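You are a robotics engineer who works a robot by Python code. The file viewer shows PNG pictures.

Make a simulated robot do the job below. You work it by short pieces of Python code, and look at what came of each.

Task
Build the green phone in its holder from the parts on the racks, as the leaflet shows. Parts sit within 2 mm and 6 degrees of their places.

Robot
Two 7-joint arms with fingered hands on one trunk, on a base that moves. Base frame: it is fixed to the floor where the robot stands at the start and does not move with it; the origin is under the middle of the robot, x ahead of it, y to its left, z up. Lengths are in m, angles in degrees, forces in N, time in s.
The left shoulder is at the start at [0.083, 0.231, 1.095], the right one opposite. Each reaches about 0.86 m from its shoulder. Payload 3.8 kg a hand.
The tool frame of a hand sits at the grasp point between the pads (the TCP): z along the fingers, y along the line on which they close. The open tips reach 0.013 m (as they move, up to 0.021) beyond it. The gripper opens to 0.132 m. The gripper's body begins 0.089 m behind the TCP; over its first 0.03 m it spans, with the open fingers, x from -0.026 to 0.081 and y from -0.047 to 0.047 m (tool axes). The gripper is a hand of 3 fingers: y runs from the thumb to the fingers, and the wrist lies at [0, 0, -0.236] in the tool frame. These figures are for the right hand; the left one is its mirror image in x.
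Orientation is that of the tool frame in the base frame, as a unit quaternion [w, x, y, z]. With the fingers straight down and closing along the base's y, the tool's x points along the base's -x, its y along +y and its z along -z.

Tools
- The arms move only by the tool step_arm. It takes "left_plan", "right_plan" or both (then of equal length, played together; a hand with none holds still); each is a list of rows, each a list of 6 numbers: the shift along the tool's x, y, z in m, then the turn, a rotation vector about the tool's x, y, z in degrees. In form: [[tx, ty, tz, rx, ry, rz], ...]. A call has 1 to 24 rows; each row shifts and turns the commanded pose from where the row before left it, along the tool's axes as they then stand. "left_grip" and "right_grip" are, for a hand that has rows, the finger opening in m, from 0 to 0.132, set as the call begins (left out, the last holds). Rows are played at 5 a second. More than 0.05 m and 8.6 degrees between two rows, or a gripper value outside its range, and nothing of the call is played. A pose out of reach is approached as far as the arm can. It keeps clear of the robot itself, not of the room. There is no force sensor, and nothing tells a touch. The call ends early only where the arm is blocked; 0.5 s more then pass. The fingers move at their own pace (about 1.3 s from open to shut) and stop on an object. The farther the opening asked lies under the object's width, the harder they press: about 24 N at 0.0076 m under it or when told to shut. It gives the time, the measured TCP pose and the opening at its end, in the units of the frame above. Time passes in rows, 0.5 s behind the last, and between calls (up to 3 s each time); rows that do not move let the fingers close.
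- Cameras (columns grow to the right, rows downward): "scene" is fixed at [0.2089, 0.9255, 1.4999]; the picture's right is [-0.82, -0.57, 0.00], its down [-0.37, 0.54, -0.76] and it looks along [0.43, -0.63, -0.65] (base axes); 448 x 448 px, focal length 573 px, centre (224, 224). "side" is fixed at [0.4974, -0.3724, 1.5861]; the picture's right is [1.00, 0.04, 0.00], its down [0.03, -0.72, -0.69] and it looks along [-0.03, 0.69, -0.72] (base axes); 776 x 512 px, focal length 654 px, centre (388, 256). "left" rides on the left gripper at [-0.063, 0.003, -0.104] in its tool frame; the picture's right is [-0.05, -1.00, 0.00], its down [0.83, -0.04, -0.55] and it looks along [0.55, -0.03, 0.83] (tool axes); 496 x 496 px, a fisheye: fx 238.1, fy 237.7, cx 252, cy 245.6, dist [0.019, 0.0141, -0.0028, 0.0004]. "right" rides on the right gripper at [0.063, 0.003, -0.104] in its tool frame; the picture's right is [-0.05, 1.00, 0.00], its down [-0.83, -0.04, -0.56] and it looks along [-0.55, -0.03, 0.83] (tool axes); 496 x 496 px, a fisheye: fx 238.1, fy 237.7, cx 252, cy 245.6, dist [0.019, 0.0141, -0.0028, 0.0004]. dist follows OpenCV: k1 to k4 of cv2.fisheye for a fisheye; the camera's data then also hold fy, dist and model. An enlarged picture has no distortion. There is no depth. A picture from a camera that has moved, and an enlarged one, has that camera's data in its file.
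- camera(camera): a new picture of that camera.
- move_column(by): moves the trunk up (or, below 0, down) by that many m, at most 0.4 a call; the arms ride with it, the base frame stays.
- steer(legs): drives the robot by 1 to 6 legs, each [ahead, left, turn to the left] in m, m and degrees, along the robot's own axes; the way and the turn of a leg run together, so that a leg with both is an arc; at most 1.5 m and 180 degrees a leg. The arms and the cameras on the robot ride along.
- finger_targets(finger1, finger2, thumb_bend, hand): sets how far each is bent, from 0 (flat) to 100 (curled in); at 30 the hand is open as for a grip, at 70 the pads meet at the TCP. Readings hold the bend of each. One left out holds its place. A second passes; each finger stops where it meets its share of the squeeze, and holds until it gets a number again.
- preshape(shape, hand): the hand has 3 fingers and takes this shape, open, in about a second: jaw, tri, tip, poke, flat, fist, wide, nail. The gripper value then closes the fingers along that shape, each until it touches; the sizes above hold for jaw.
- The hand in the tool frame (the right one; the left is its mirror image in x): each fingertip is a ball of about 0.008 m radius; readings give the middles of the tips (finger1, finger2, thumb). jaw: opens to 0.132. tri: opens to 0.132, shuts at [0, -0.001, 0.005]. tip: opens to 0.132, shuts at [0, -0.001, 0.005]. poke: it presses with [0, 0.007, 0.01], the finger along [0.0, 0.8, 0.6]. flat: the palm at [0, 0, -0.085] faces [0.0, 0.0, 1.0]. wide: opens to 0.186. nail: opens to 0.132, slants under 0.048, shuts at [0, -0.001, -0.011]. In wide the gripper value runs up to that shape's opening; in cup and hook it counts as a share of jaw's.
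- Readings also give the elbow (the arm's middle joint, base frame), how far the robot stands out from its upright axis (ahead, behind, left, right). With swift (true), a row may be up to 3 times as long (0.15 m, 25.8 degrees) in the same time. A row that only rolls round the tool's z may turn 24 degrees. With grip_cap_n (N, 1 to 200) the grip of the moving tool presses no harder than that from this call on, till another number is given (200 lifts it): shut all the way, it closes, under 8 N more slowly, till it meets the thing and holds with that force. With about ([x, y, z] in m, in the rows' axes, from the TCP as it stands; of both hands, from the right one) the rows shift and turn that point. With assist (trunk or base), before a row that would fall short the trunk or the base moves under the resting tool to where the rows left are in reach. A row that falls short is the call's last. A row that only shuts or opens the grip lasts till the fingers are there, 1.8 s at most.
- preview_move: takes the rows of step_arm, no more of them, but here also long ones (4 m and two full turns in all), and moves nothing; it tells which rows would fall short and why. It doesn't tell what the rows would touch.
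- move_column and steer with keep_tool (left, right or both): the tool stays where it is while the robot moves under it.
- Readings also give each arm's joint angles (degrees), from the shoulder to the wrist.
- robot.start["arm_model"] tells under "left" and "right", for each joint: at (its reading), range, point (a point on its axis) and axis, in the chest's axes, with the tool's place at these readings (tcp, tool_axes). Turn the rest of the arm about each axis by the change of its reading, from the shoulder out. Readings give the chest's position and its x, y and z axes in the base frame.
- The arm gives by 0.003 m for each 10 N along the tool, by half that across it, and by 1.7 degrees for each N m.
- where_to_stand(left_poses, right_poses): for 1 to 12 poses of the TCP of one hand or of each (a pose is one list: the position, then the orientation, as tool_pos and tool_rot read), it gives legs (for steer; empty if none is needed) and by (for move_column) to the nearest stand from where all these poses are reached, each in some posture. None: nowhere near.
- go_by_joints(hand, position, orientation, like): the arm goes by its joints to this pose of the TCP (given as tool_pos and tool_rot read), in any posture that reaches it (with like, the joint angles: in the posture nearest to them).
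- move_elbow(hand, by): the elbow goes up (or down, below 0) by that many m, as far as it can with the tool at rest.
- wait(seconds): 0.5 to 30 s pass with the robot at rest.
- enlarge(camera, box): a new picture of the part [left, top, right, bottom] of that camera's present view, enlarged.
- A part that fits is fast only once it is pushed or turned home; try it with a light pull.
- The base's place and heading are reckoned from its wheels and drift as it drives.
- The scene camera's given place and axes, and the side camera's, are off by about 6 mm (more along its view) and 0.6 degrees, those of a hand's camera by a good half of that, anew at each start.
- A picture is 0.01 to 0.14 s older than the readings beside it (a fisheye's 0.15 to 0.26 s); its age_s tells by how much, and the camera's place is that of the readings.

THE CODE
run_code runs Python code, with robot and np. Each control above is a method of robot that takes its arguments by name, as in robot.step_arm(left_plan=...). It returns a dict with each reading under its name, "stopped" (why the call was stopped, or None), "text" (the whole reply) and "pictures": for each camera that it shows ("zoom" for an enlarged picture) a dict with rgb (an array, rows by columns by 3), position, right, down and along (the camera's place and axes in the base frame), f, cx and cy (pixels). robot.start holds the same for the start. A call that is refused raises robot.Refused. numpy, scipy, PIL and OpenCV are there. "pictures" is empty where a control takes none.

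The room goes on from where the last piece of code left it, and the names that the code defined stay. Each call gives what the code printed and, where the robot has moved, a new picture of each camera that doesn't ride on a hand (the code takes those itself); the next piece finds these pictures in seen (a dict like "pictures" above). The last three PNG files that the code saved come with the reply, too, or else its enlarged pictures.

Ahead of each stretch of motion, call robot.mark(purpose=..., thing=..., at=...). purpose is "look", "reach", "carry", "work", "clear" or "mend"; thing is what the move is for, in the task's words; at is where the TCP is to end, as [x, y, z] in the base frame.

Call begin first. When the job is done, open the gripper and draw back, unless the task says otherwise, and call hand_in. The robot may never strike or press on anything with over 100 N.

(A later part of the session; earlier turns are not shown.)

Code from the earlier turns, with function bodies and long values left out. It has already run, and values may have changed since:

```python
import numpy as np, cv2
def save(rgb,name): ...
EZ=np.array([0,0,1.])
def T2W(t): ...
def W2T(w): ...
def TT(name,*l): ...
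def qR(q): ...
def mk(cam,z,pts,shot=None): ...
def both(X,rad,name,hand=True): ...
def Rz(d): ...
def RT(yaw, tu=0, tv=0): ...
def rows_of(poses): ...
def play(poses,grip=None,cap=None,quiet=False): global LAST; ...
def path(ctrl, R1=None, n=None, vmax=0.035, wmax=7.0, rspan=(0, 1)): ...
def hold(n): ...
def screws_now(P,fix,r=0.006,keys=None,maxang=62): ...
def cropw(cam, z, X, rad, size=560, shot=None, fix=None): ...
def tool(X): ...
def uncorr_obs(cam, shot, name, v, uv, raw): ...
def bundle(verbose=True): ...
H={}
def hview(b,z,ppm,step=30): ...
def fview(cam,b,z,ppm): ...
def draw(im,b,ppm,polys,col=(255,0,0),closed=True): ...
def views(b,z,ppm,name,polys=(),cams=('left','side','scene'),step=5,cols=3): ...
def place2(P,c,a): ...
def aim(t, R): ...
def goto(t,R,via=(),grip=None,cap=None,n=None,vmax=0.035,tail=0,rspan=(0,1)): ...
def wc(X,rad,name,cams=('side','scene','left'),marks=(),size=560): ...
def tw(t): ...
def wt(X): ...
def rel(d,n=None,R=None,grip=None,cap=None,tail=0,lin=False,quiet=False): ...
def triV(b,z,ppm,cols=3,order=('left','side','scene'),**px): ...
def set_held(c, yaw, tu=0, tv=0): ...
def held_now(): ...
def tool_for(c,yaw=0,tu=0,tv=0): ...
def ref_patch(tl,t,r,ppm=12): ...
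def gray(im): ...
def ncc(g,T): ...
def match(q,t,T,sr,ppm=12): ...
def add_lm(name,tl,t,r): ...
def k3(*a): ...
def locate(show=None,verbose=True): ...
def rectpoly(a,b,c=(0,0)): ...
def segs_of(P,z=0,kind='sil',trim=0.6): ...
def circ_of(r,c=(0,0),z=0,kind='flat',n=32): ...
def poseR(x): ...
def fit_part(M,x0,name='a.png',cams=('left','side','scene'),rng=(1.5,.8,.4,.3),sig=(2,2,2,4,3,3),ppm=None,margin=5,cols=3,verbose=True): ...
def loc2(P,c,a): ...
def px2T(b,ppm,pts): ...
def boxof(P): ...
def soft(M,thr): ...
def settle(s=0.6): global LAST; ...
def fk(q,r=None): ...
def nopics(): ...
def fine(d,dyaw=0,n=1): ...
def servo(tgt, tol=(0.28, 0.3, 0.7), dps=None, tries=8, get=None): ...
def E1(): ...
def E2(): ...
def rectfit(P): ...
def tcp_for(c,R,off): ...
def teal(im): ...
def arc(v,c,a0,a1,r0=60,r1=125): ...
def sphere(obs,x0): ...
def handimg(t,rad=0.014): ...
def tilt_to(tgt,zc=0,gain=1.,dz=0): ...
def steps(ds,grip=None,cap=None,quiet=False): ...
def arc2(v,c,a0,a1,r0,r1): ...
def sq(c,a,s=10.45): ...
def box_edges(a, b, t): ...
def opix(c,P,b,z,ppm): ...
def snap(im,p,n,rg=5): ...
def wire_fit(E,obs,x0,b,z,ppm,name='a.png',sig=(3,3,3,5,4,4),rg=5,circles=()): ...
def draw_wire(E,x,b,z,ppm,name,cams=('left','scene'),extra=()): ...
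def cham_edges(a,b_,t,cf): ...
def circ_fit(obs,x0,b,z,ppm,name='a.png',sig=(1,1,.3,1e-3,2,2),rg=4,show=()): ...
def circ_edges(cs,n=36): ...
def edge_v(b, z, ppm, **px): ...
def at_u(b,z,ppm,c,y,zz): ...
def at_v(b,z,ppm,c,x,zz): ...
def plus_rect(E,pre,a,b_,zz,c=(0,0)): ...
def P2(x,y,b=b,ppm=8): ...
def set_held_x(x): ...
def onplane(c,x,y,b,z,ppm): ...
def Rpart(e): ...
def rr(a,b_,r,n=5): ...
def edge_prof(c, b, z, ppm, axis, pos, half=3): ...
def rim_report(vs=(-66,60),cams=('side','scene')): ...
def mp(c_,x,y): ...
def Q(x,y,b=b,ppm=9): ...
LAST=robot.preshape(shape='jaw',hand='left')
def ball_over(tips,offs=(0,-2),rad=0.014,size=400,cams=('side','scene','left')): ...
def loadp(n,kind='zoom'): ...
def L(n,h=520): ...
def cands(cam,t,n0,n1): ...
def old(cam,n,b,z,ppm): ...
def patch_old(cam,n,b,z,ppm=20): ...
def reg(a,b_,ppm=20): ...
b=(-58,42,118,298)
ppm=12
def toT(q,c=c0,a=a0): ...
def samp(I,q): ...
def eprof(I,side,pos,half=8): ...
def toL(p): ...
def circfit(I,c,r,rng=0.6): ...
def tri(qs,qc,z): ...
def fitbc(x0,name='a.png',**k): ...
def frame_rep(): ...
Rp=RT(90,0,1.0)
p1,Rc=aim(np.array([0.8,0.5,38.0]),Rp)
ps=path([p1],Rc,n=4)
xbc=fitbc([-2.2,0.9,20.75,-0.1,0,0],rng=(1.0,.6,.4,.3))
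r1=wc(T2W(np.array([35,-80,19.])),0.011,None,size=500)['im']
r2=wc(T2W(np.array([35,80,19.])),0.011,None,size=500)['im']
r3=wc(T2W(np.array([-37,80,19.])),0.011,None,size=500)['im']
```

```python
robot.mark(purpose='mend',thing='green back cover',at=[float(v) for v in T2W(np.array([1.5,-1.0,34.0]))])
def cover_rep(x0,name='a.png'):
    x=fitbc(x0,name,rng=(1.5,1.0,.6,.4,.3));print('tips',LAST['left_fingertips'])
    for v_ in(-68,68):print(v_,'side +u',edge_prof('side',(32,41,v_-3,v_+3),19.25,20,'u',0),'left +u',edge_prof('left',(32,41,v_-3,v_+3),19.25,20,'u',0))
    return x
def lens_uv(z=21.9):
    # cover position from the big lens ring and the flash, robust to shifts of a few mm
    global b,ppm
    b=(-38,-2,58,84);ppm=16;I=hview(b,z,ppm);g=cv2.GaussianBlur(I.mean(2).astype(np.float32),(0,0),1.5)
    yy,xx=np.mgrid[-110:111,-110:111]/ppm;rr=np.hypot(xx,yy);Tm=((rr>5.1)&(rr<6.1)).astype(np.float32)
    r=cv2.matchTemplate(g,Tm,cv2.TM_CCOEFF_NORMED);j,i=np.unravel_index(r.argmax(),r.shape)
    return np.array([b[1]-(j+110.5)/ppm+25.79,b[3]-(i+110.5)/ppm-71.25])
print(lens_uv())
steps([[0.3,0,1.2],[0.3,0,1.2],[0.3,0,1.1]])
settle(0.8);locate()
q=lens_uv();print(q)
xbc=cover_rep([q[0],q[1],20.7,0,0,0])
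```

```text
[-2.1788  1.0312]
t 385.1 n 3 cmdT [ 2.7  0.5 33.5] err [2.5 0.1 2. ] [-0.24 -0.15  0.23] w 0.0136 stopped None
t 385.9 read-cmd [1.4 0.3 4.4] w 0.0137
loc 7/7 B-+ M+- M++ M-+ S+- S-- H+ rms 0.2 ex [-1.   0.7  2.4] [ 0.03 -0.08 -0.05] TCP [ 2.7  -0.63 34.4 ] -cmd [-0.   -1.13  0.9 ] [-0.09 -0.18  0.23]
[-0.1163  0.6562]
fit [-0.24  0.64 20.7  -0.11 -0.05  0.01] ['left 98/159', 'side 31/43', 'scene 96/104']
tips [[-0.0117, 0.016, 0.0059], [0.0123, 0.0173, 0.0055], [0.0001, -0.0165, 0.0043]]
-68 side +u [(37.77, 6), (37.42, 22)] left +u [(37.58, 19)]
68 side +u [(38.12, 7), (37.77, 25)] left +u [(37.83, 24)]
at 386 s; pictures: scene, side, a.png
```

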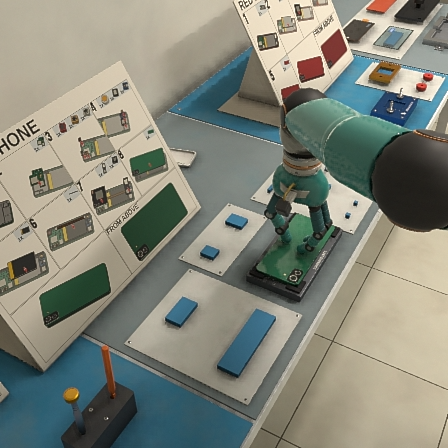

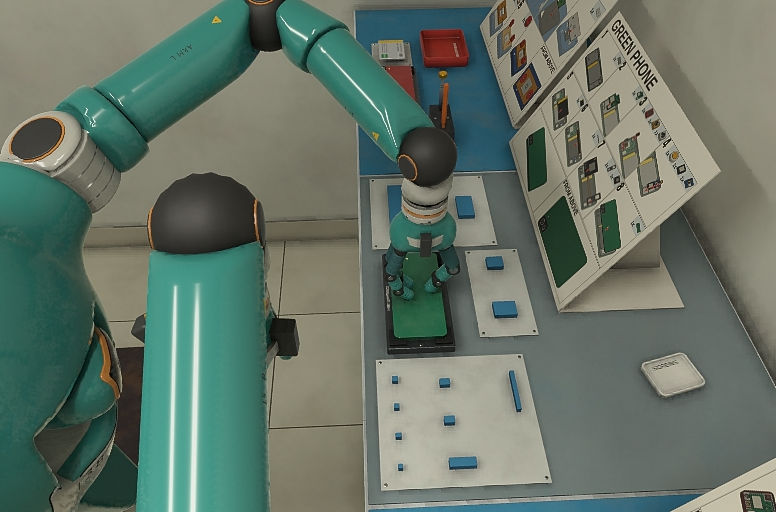

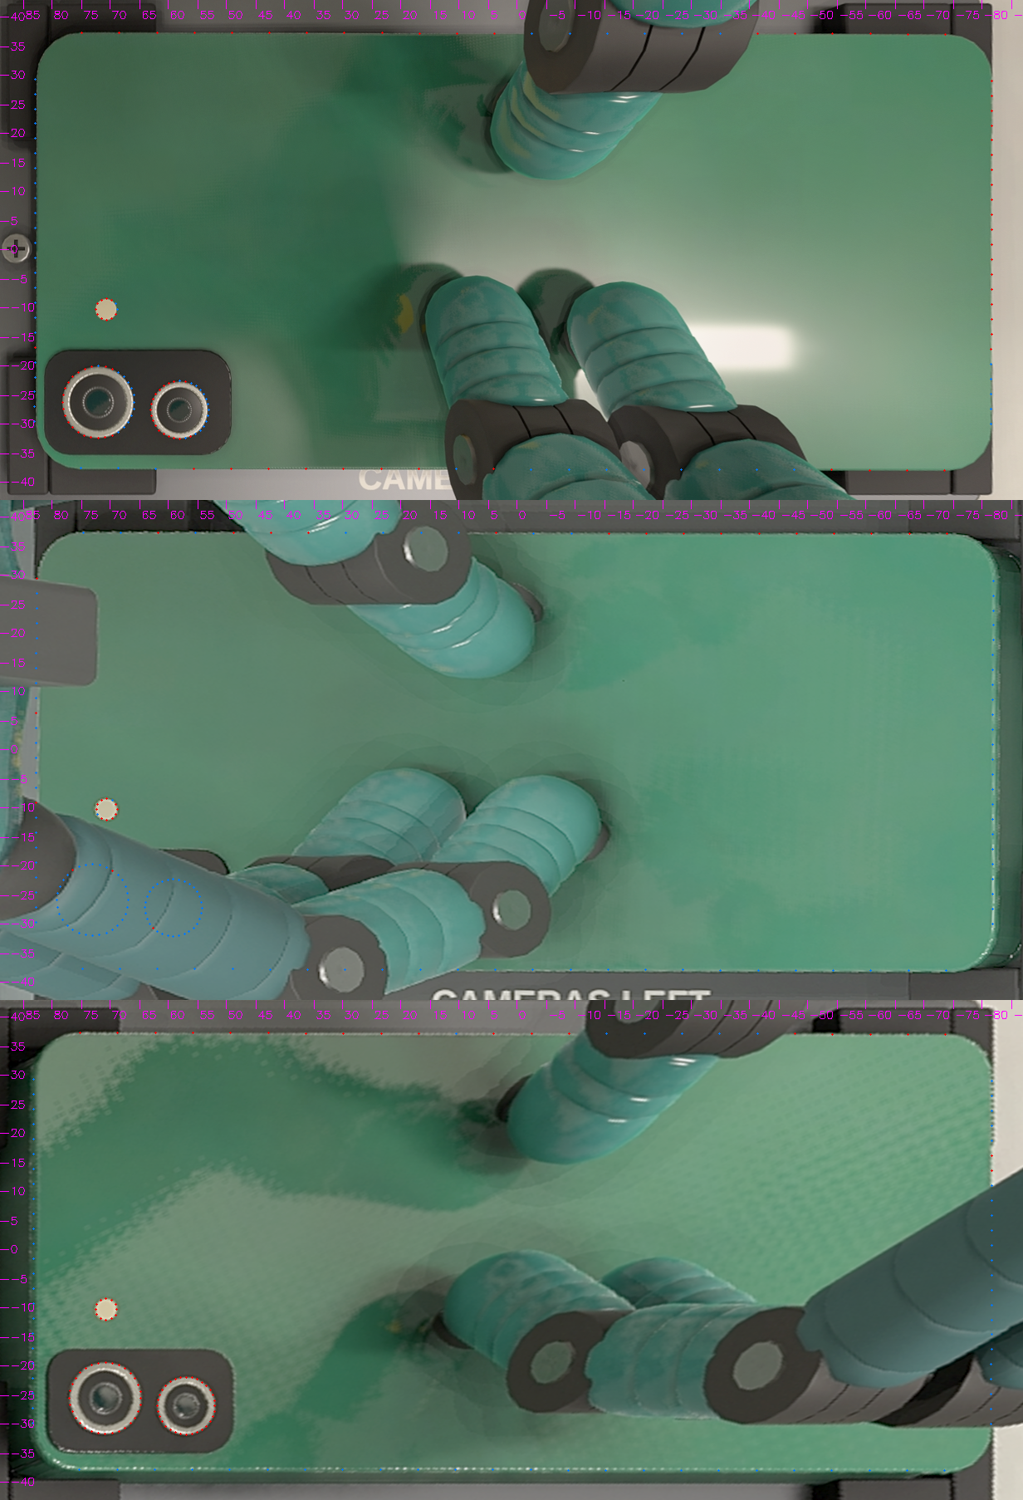

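```python
def corners(name='b.png'):
    r1=wc(T2W(np.array([35,-80,18.])),0.011,None,cams=('side',),size=450)['im']
    r2=wc(T2W(np.array([-35,-80,18.])),0.011,None,cams=('side',),size=450)['im']
    r3=wc(T2W(np.array([0,-82,16.])),0.011,None,cams=('side',),size=450)['im']
    r4=wc(T2W(np.array([35,80,18.])),0.011,None,cams=('scene',),size=450)['im']
    r5=wc(T2W(np.array([-35,80,18.])),0.011,None,cams=('scene',),size=450)['im']
    r6=wc(T2W(np.array([-37,-78,18.])),0.011,None,cams=('scene',),size=450)['im']
    r7=wc(T2W(np.array([35,80,18.])),0.011,None,cams=('left',),size=450)['im']
    r8=wc(T2W(np.array([-37,30,16.])),0.02,None,cams=('scene',),size=450)['im']
    save(np.vstack([np.hstack([r2,r3,r1,r7]),np.hstack([r4,r5,r8,r6])]),name)
corners();frame_rep()
```

```text
side -v [(-80.53, 5), (-81.17, 9), (-81.53, 3), (-81.88, 7), (-85.83, 5), (-86.12, 11), (-86.58, 10)]
scene +v [(89.88, 3), (89.42, 2), (88.38, 8), (87.88, 7), (82.67, 6), (82.22, 2), (81.38, 5)]
scene -u -35 [(-37.02, 5), (-37.42, 7), (-37.83, 6), (-39.73, 13)]
scene -u 35 [(-36.92, 9), (-37.27, 7), (-37.77, 5), (-39.38, 3), (-39.73, 9)]
at 386 s; pictures: b.png
```

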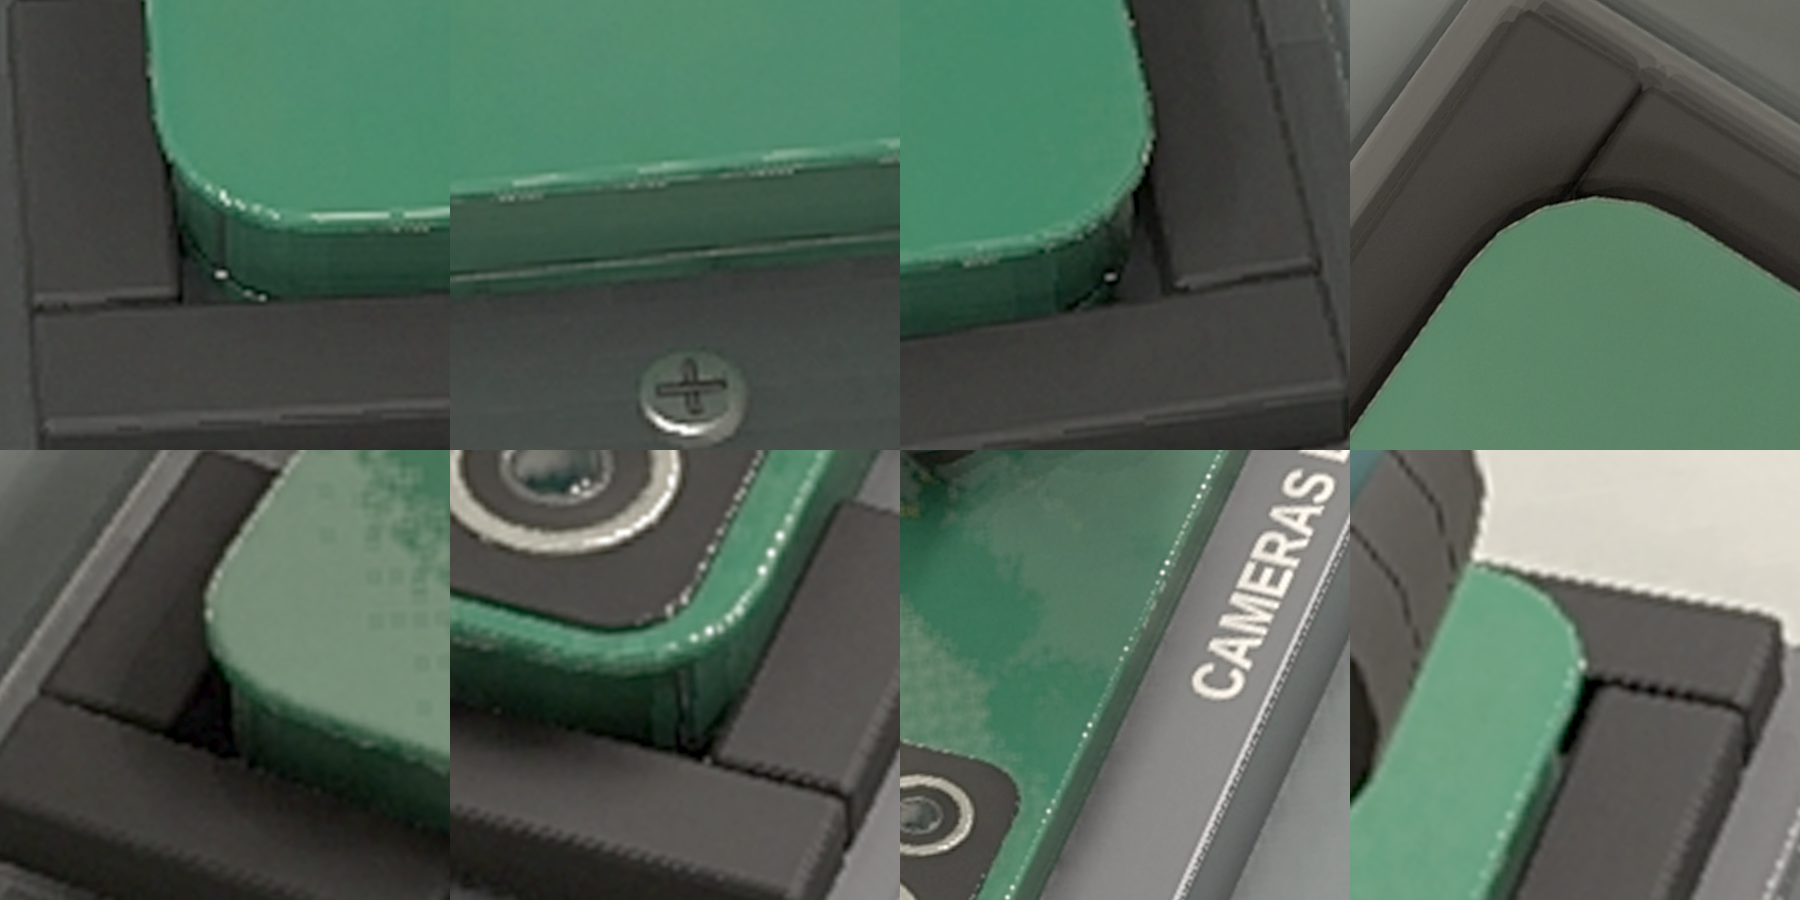

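```python
robot.mark(purpose='work',thing='green back cover',at=[float(v) for v in T2W(np.array([2.7,-0.6,33.5]))])
steps([[0.4,0,-0.8],[0.4,0,-0.8],[0.4,0,-0.8]])
settle(0.8);locate()
q=lens_uv();print(q)
xbc=cover_rep([q[0],q[1],20.7,0,0,0]);frame_rep()
```

```text
t 386.9 n 3 cmdT [ 3.9  0.5 31.1] err [0.2 0.1 6.5] [-0.23 -0.48  0.23] w 0.0152 stopped None
t 387.7 read-cmd [ 0.1 -0.   6.5] w 0.0153
loc 7/7 B-+ M+- M++ M-+ S+- S-- H+ rms 0.2 ex [-1.3  0.8  2.1] [-0.01 -0.02  0.03] TCP [ 2.45 -0.71 34.32] -cmd [-1.45 -1.21  3.22] [-0.02 -0.33  0.26]
[0.0087 0.6562]
fit [-0.12  0.61 20.66 -0.13 -0.06  0.1 ] ['left 110/157', 'side 32/41', 'scene 99/103']
tips [[-0.012, 0.0156, 0.0065], [0.0125, 0.0161, 0.0052], [0.0001, -0.0165, 0.0043]]
-68 side +u [(37.88, 7), (37.52, 24)] left +u [(37.62, 20)]
68 side +u [(38.17, 9), (37.88, 28)] left +u [(37.98, 24)]
side -v [(-80.58, 5), (-81.22, 9), (-81.58, 3), (-81.92, 6), (-85.83, 5), (-86.17, 11), (-86.58, 9)]
scene +v [(89.83, 3), (89.42, 2), (88.33, 9), (87.88, 7), (82.67, 6), (82.22, 2), (81.38, 5)]
scene -u -35 [(-36.92, 5), (-37.33, 7), (-37.73, 6), (-39.62, 12)]
scene -u 35 [(-36.83, 8), (-37.17, 6), (-37.62, 5), (-39.27, 2), (-39.67, 8)]
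at 388 s; pictures: scene, side, a.png
```

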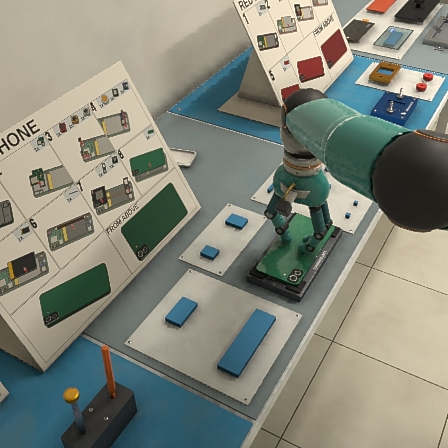

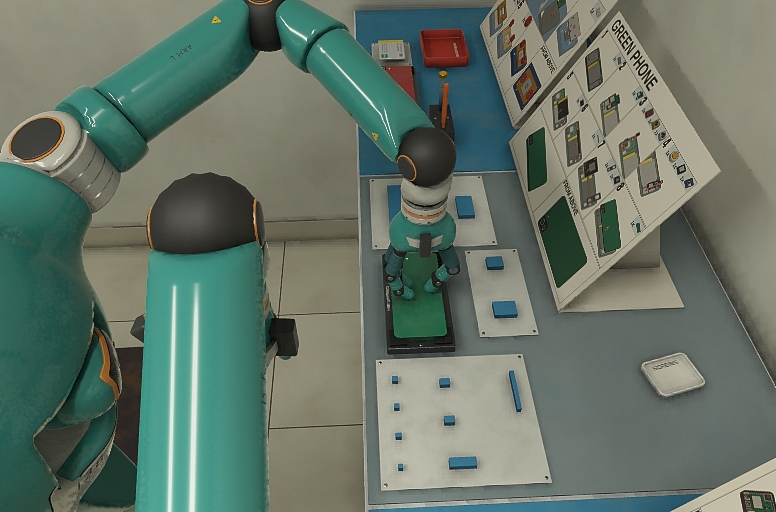

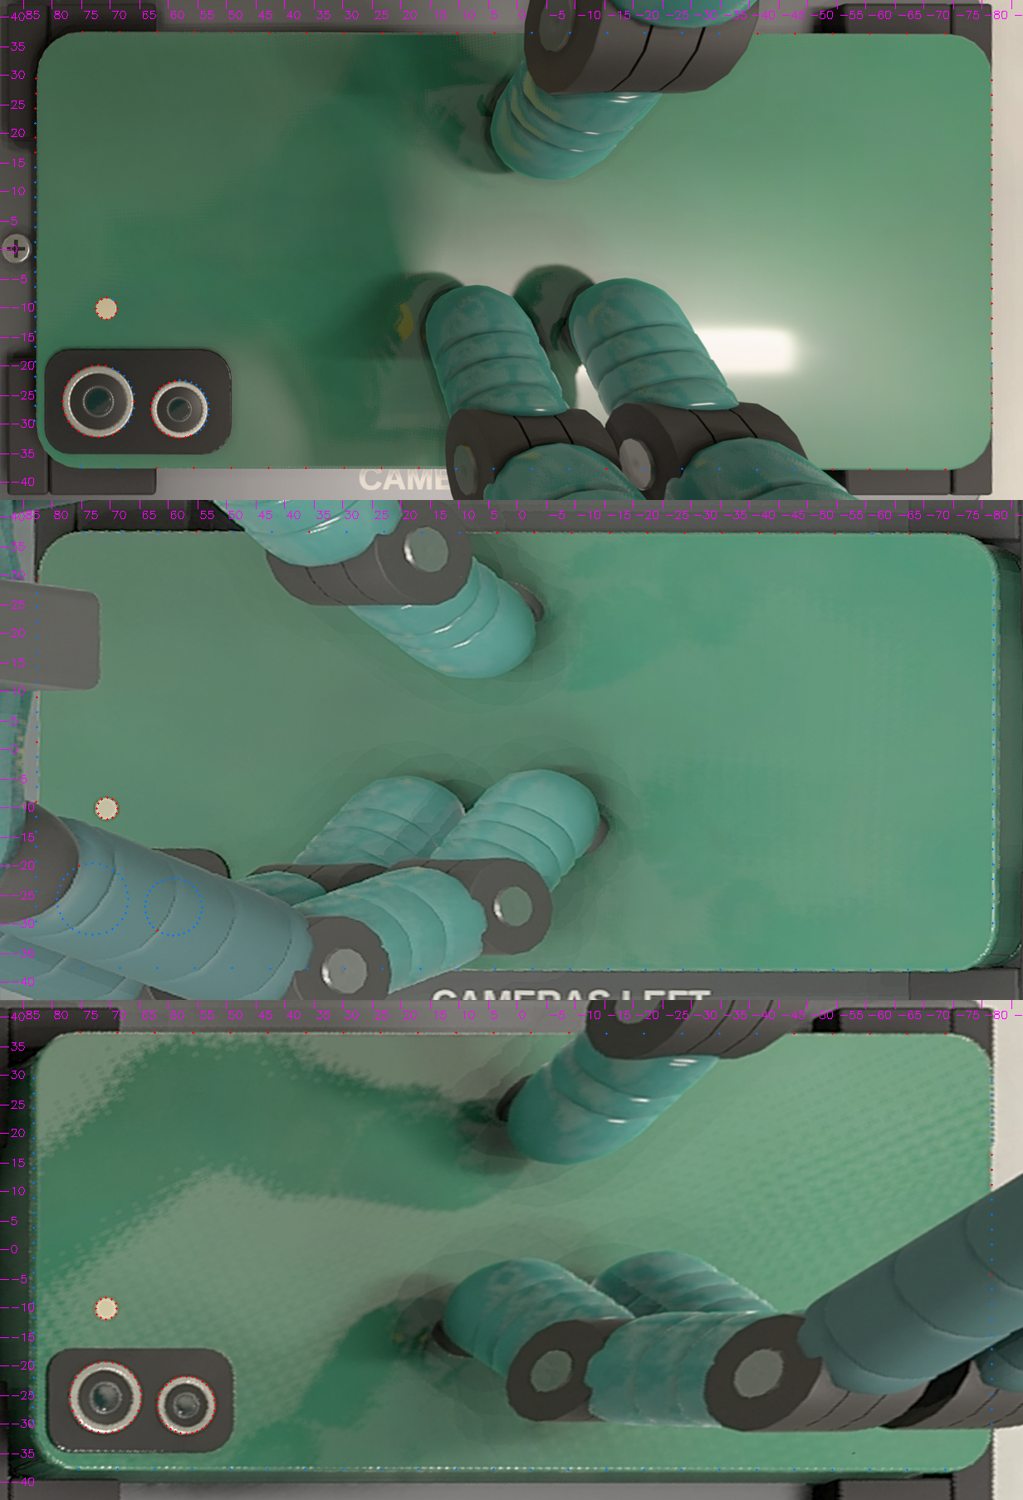

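```python
steps([[0.3,0,-0.9],[0.3,0,-0.9],[0.3,0,-0.9]])
settle(0.8);locate()
q=lens_uv();print(q)
xbc=cover_rep([q[0],q[1],20.7,0,0,0]);frame_rep()
```

```text
t 388.8 n 3 cmdT [ 4.8  0.5 28.4] err [-0.2 -0.   7.1] [-0.14 -0.55  0.47] w 0.0132 stopped None
t 389.6 read-cmd [-0.3 -0.   7.2] w 0.0141
loc 7/7 B-+ M+- M++ M-+ S+- S-- H+ rms 0.2 ex [-0.1  0.6  2.6] [ 0.   -0.03  0.02] TCP [ 4.52 -0.82 33.89] -cmd [-0.28 -1.32  5.49] [-0.11 -0.68  0.3 ]
[0.0087 0.5938]
fit [-0.12  0.54 20.72 -0.13 -0.03 -0.03] ['left 102/159', 'side 32/40', 'scene 94/104']
tips [[-0.0125, 0.0146, 0.0053], [0.0117, 0.0148, 0.0047], [0.0003, -0.0142, 0.0037]]
-68 side +u [(37.88, 7), (37.58, 24)] left +u [(37.62, 19)]
68 side +u [(38.23, 9), (37.92, 29)] left +u [(37.98, 23)]
side -v [(-80.67, 5), (-81.28, 10), (-81.67, 3), (-82.03, 7), (-85.92, 5), (-86.22, 11), (-86.67, 10)]
scene +v [(89.78, 3), (89.33, 2), (88.28, 9), (87.78, 7), (82.58, 5), (82.12, 2), (81.28, 5)]
scene -u -35 [(-36.92, 6), (-37.27, 7), (-37.67, 7), (-39.62, 12)]
scene -u 35 [(-36.83, 8), (-37.17, 5), (-37.58, 6), (-39.27, 3), (-39.62, 12)]
at 390 s; pictures: scene, side, a.png
```

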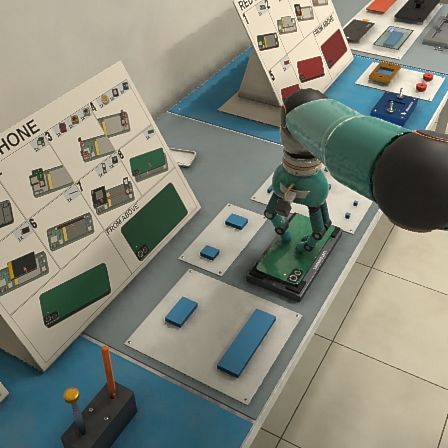

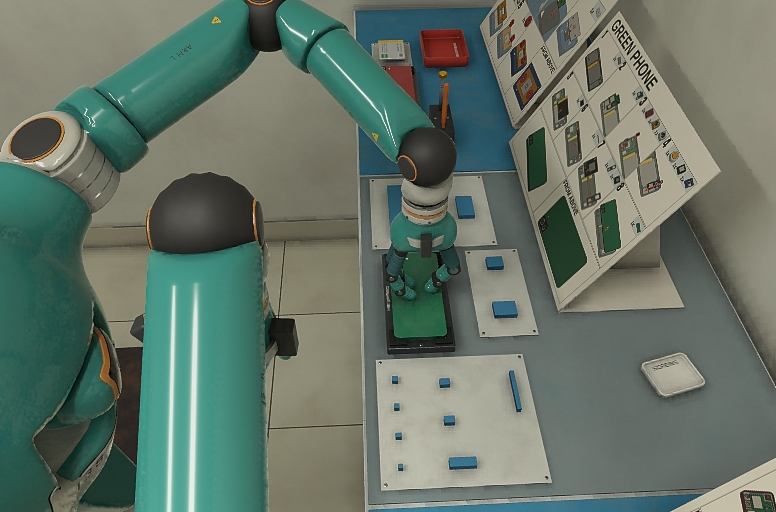

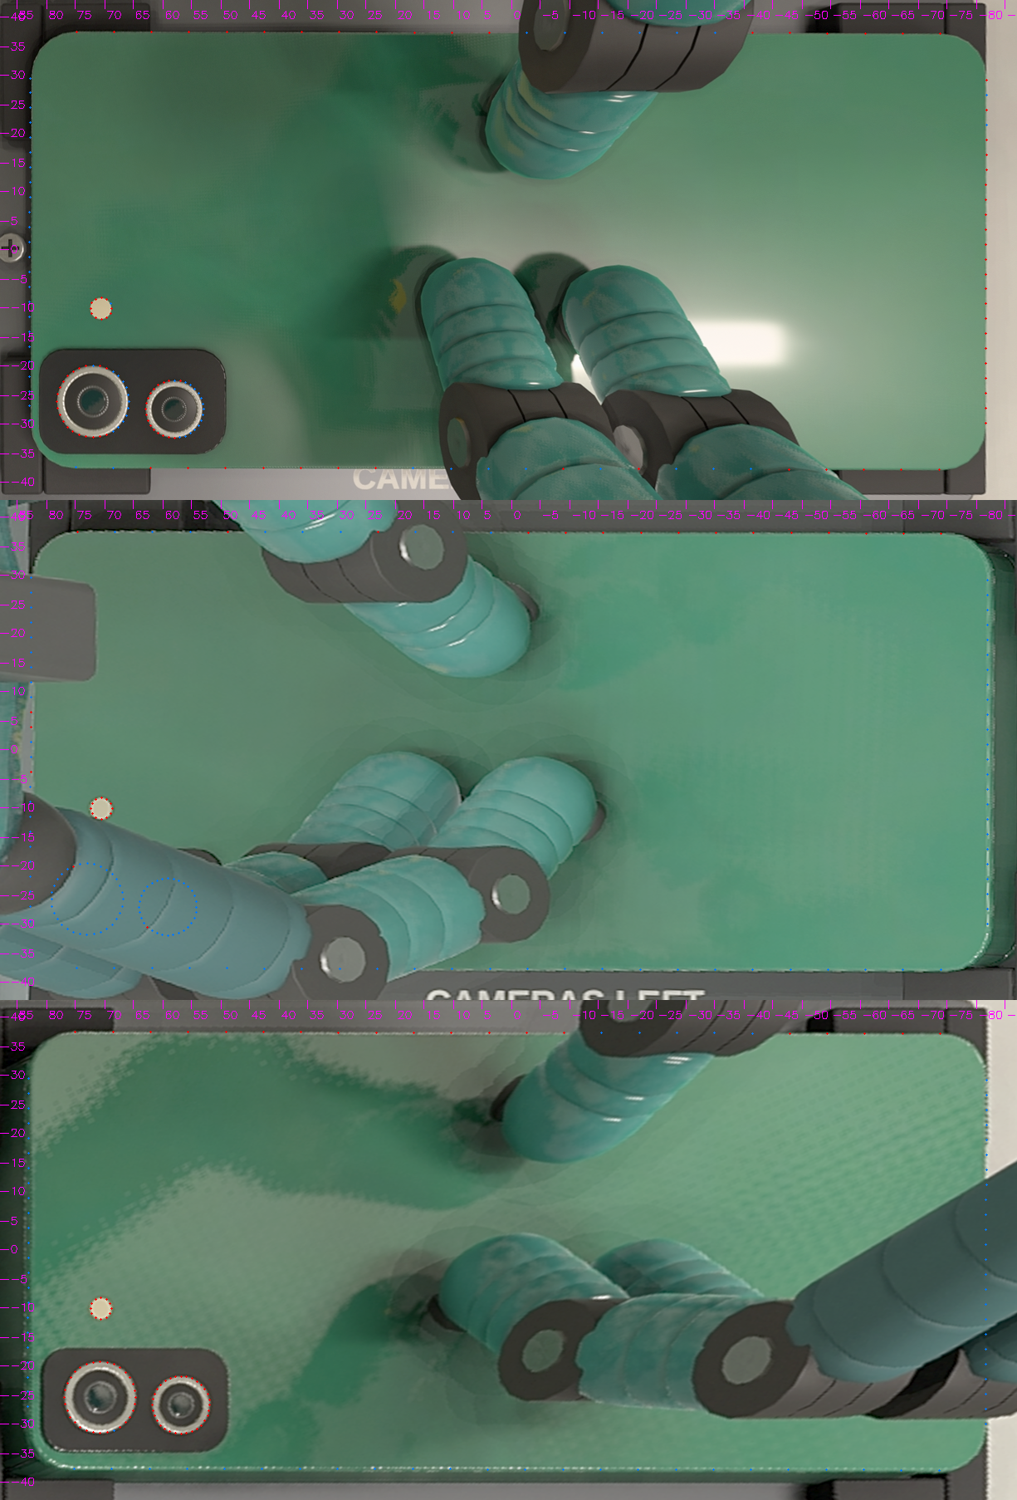

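```python
steps([[0,0,1.8],[0.2,0,1.8],[0.4,0,1.6],[0.5,0,0]])
settle(0.8);locate()
q=lens_uv();print(q)
xbc=cover_rep([q[0],q[1],20.7,0,0,0]);frame_rep()
```

```text
t 390.9 n 4 cmdT [ 5.9  0.5 33.6] err [-0.1 -0.1  3.5] [-0.08 -0.15  0.14] w 0.0142 stopped None
t 391.7 read-cmd [-0.1 -0.1  3.8] w 0.014
loc 7/8 B-+ M+- M++ M-+ S+- S-- H+ rms 0.2 ex [-1.7  0.1  1.9] [ 0.01 -0.11  0.01] TCP [ 4.28 -0.55 34.78] -cmd [-1.62 -1.05  1.18] [-0.04 -0.17  0.27]
[0.2587 0.6562]
fit [ 0.15  0.62 20.73 -0.12 -0.03 -0.04] ['left 105/159', 'side 29/36', 'scene 95/102']
tips [[-0.0125, 0.0146, 0.0053], [0.0117, 0.0148, 0.0047], [0.0002, -0.0175, 0.0046]]
-68 side +u [(38.12, 8), (37.83, 26)] left +u [(37.88, 20)]
68 side +u [(38.48, 8), (38.17, 28)] left +u [(38.23, 24)]
side -v [(-80.58, 5), (-81.22, 9), (-81.58, 3), (-81.92, 6), (-85.83, 5), (-86.17, 11), (-86.58, 10)]
scene +v [(89.83, 3), (89.42, 2), (88.33, 9), (87.88, 7), (82.62, 5), (82.17, 2), (81.33, 5)]
scene -u -35 [(-36.62, 6), (-37.02, 8), (-37.42, 7), (-39.38, 12)]
scene -u 35 [(-36.52, 12), (-36.88, 9), (-37.38, 5), (-38.98, 3), (-39.38, 13)]
at 392 s; pictures: scene, side, a.png
```

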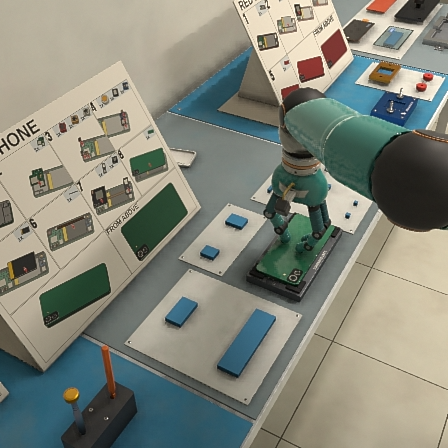

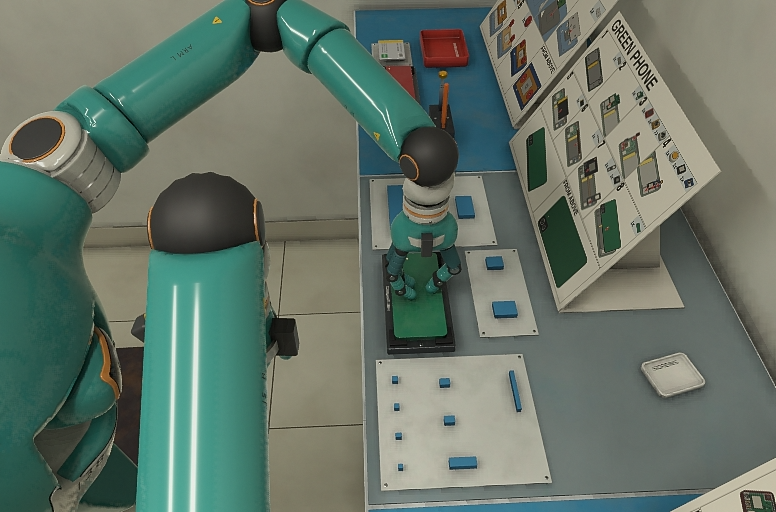

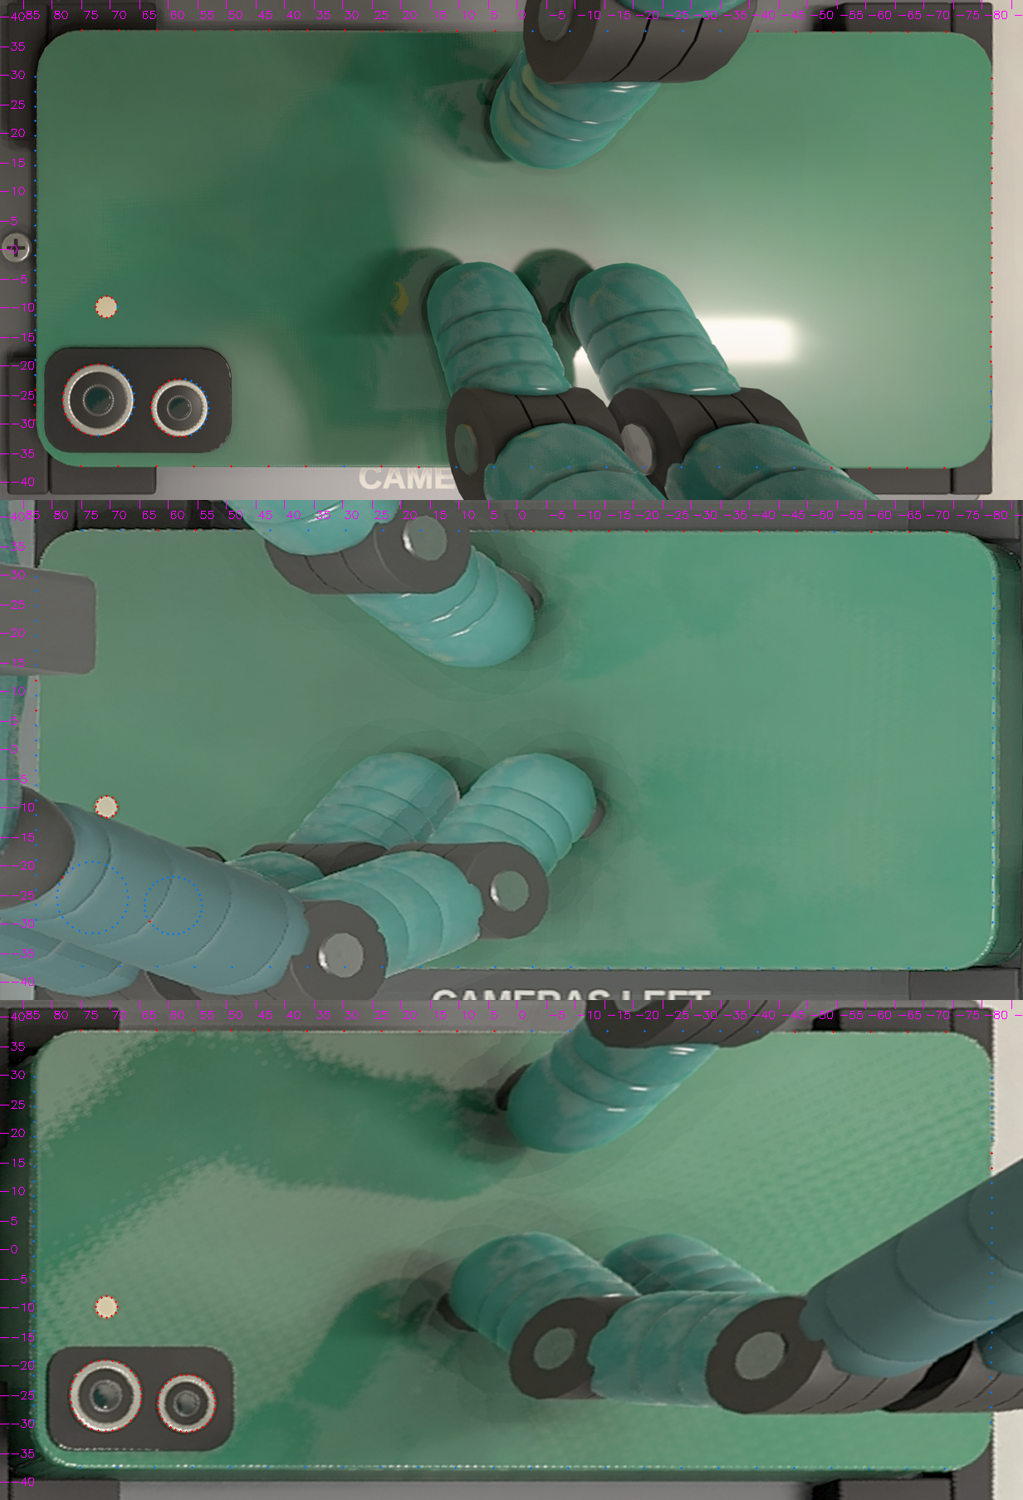

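```python
steps([[0.8,0,-0.3],[0.8,0,-0.2],[0.8,0,0]])
settle(0.8);locate()
q=lens_uv();print(q)
xbc=cover_rep([q[0],q[1],20.7,0,0,0]);frame_rep()
```

```text
t 392.6 n 3 cmdT [ 8.3  0.5 33.1] err [ 0.8 -0.3  2.9] [-0.08 -0.15  0.3 ] w 0.0134 stopped None
t 393.4 read-cmd [ 0.8 -0.3  2.9] w 0.0135
loc 7/7 B-+ M+- M++ M-+ S+- S-- H+ rms 0.4 ex [-2.  -0.4  1.6] [-0.03 -0.09  0.01] TCP [ 6.93 -0.3  34.15] -cmd [-1.37 -0.8   1.05] [-0.11 -0.22  0.24]
[0.3212 0.6562]
fit [ 0.23  0.61 20.7  -0.1  -0.08  0.05] ['left 110/160', 'side 19/35', 'scene 97/105']
tips [[-0.0125, 0.0146, 0.0053], [0.0117, 0.0148, 0.0047], [0.0003, -0.0151, 0.0045]]
-68 side +u [(38.17, 6), (37.88, 20)] left +u [(37.98, 20)]
68 side +u [(38.52, 8), (38.17, 29)] left +u [(38.27, 24)]
side -v [(-80.53, 5), (-81.17, 9), (-81.53, 3), (-81.88, 7), (-85.78, 5), (-86.12, 11), (-86.58, 9)]
scene +v [(89.88, 3), (89.42, 2), (88.38, 9), (87.88, 7), (82.67, 6), (82.22, 2), (81.33, 5)]
scene -u -35 [(-36.58, 6), (-36.92, 7), (-37.33, 7), (-39.27, 12)]
scene -u 35 [(-36.48, 16), (-36.88, 15), (-39.33, 14)]
at 393 s; pictures: scene, side, a.png
```

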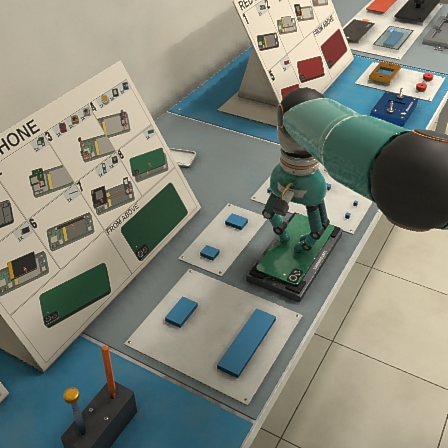

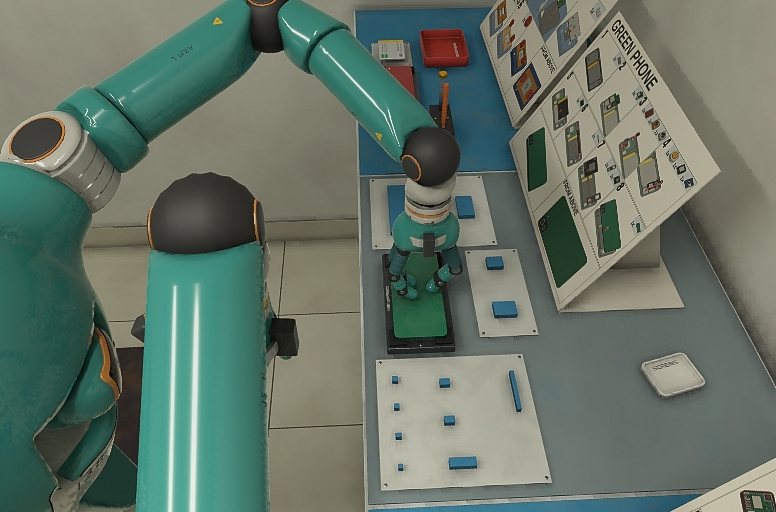

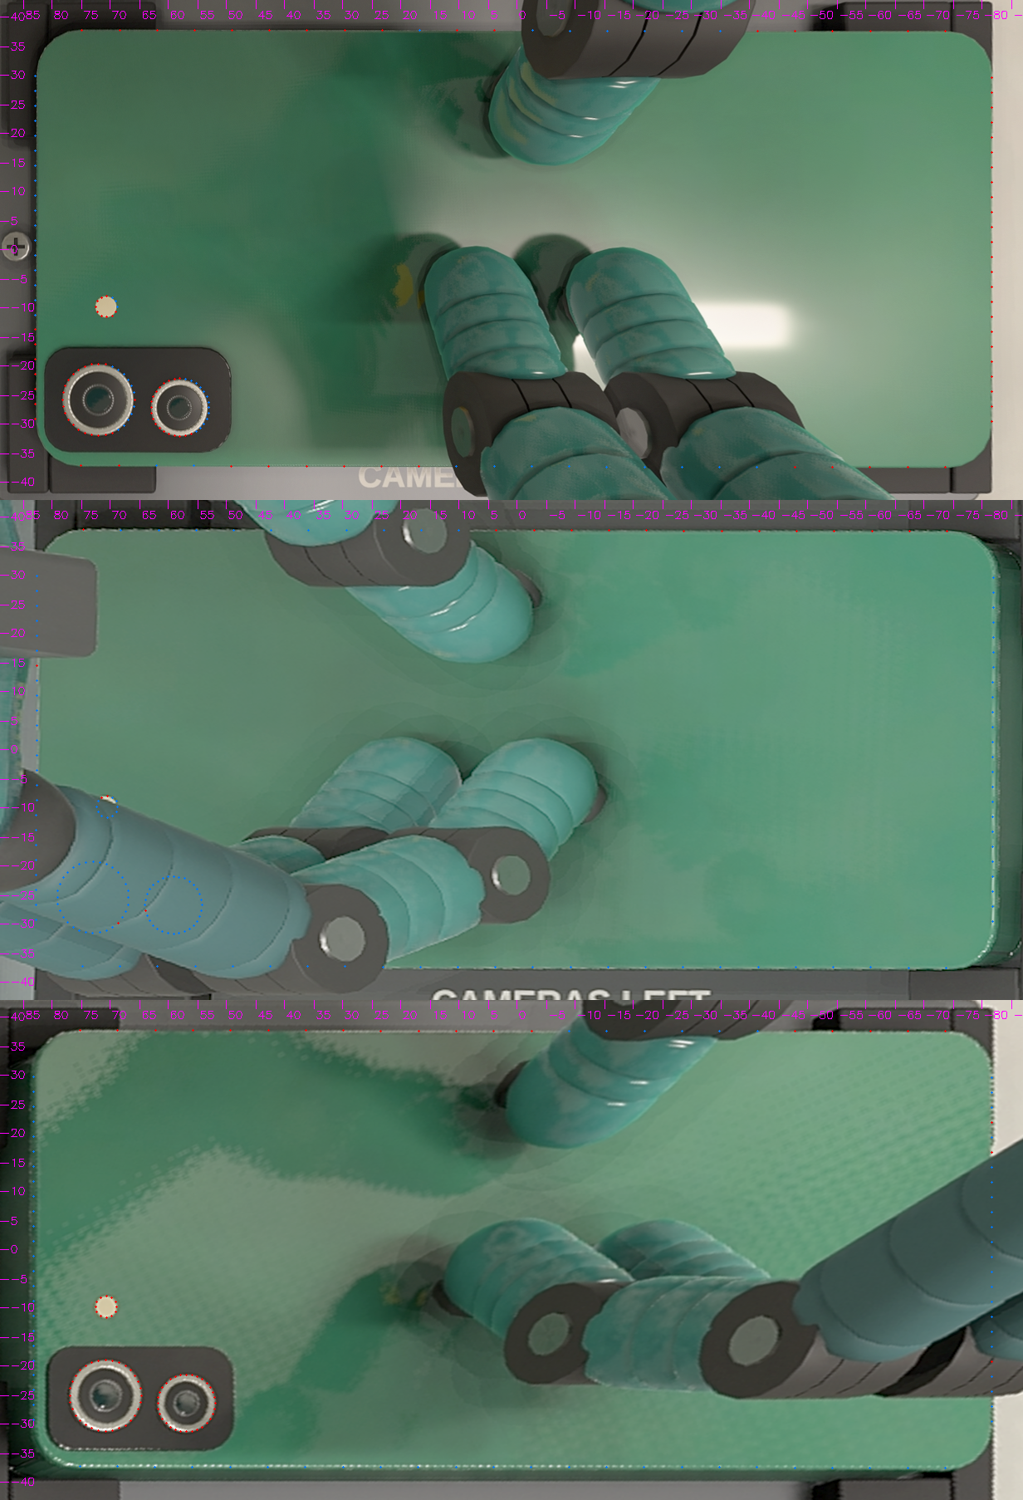

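```python
tf=np.array([-30,-10,160.])
robot.mark(purpose='clear',thing='green phone',at=[float(v) for v in T2W(tf)])
steps([[-1.4,0,1.2],[-0.8,0,3.5],[0,0,8]],quiet=True)
H['dp']=np.array([-1.0,0,-2.0])
goto(tf,RT(90),via=[[4,0,100]],grip=0.132,cap=200,n=7)
settle(1.0);locate()
xbc=fitbc([0.2,0.6,20.7,-0.1,0,0],rng=(1.5,1.0,.6,.4,.3));frame_rep();corners()
print(LAST['left_width'],LAST['left_tool_pos'])
```

```text
t 396.3 n 7 cmdT [-29. -10. 162.] err [0.6 2.3 0.3] [-0.02  0.18  0.16] w 0.1317 stopped None
t 397.3 read-cmd [0.9 2.2 0.1] w 0.1317
loc 17/17 B-- B-+ M+- M++ M-+ S+- S++ S-- H+ H- M-- txt0 txt1 txt2 txt3 txt4 txt5 rms 0.3 ex [-1.4  0.8  2. ] [-0.05 -0.05  0.1 ] TCP [-29.64  -8.42 160.01] -cmd [-0.64  1.58 -1.99] [-0.01  0.3   0.05]
fit [ 0.07  0.63 20.84 -0.13 -0.02 -0.21] ['left 116/172', 'side 106/117', 'scene 110/121']
side -v [(-80.53, 5), (-81.17, 9), (-81.53, 3), (-81.88, 7), (-85.78, 6), (-86.12, 11), (-86.53, 9)]
scene +v [(89.83, 4), (89.42, 2), (88.33, 9), (87.83, 7), (82.62, 6), (82.17, 3), (81.33, 9)]
scene -u -35 [(-36.67, 6), (-37.08, 8), (-37.38, 7), (-39.38, 12)]
scene -u 35 [(-36.58, 16), (-36.98, 17), (-38.98, 3), (-39.38, 15)]
0.1317 [0.4841, 0.2581, 0.9879]
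at 397 s; pictures: scene, side, a.png, b.png
```

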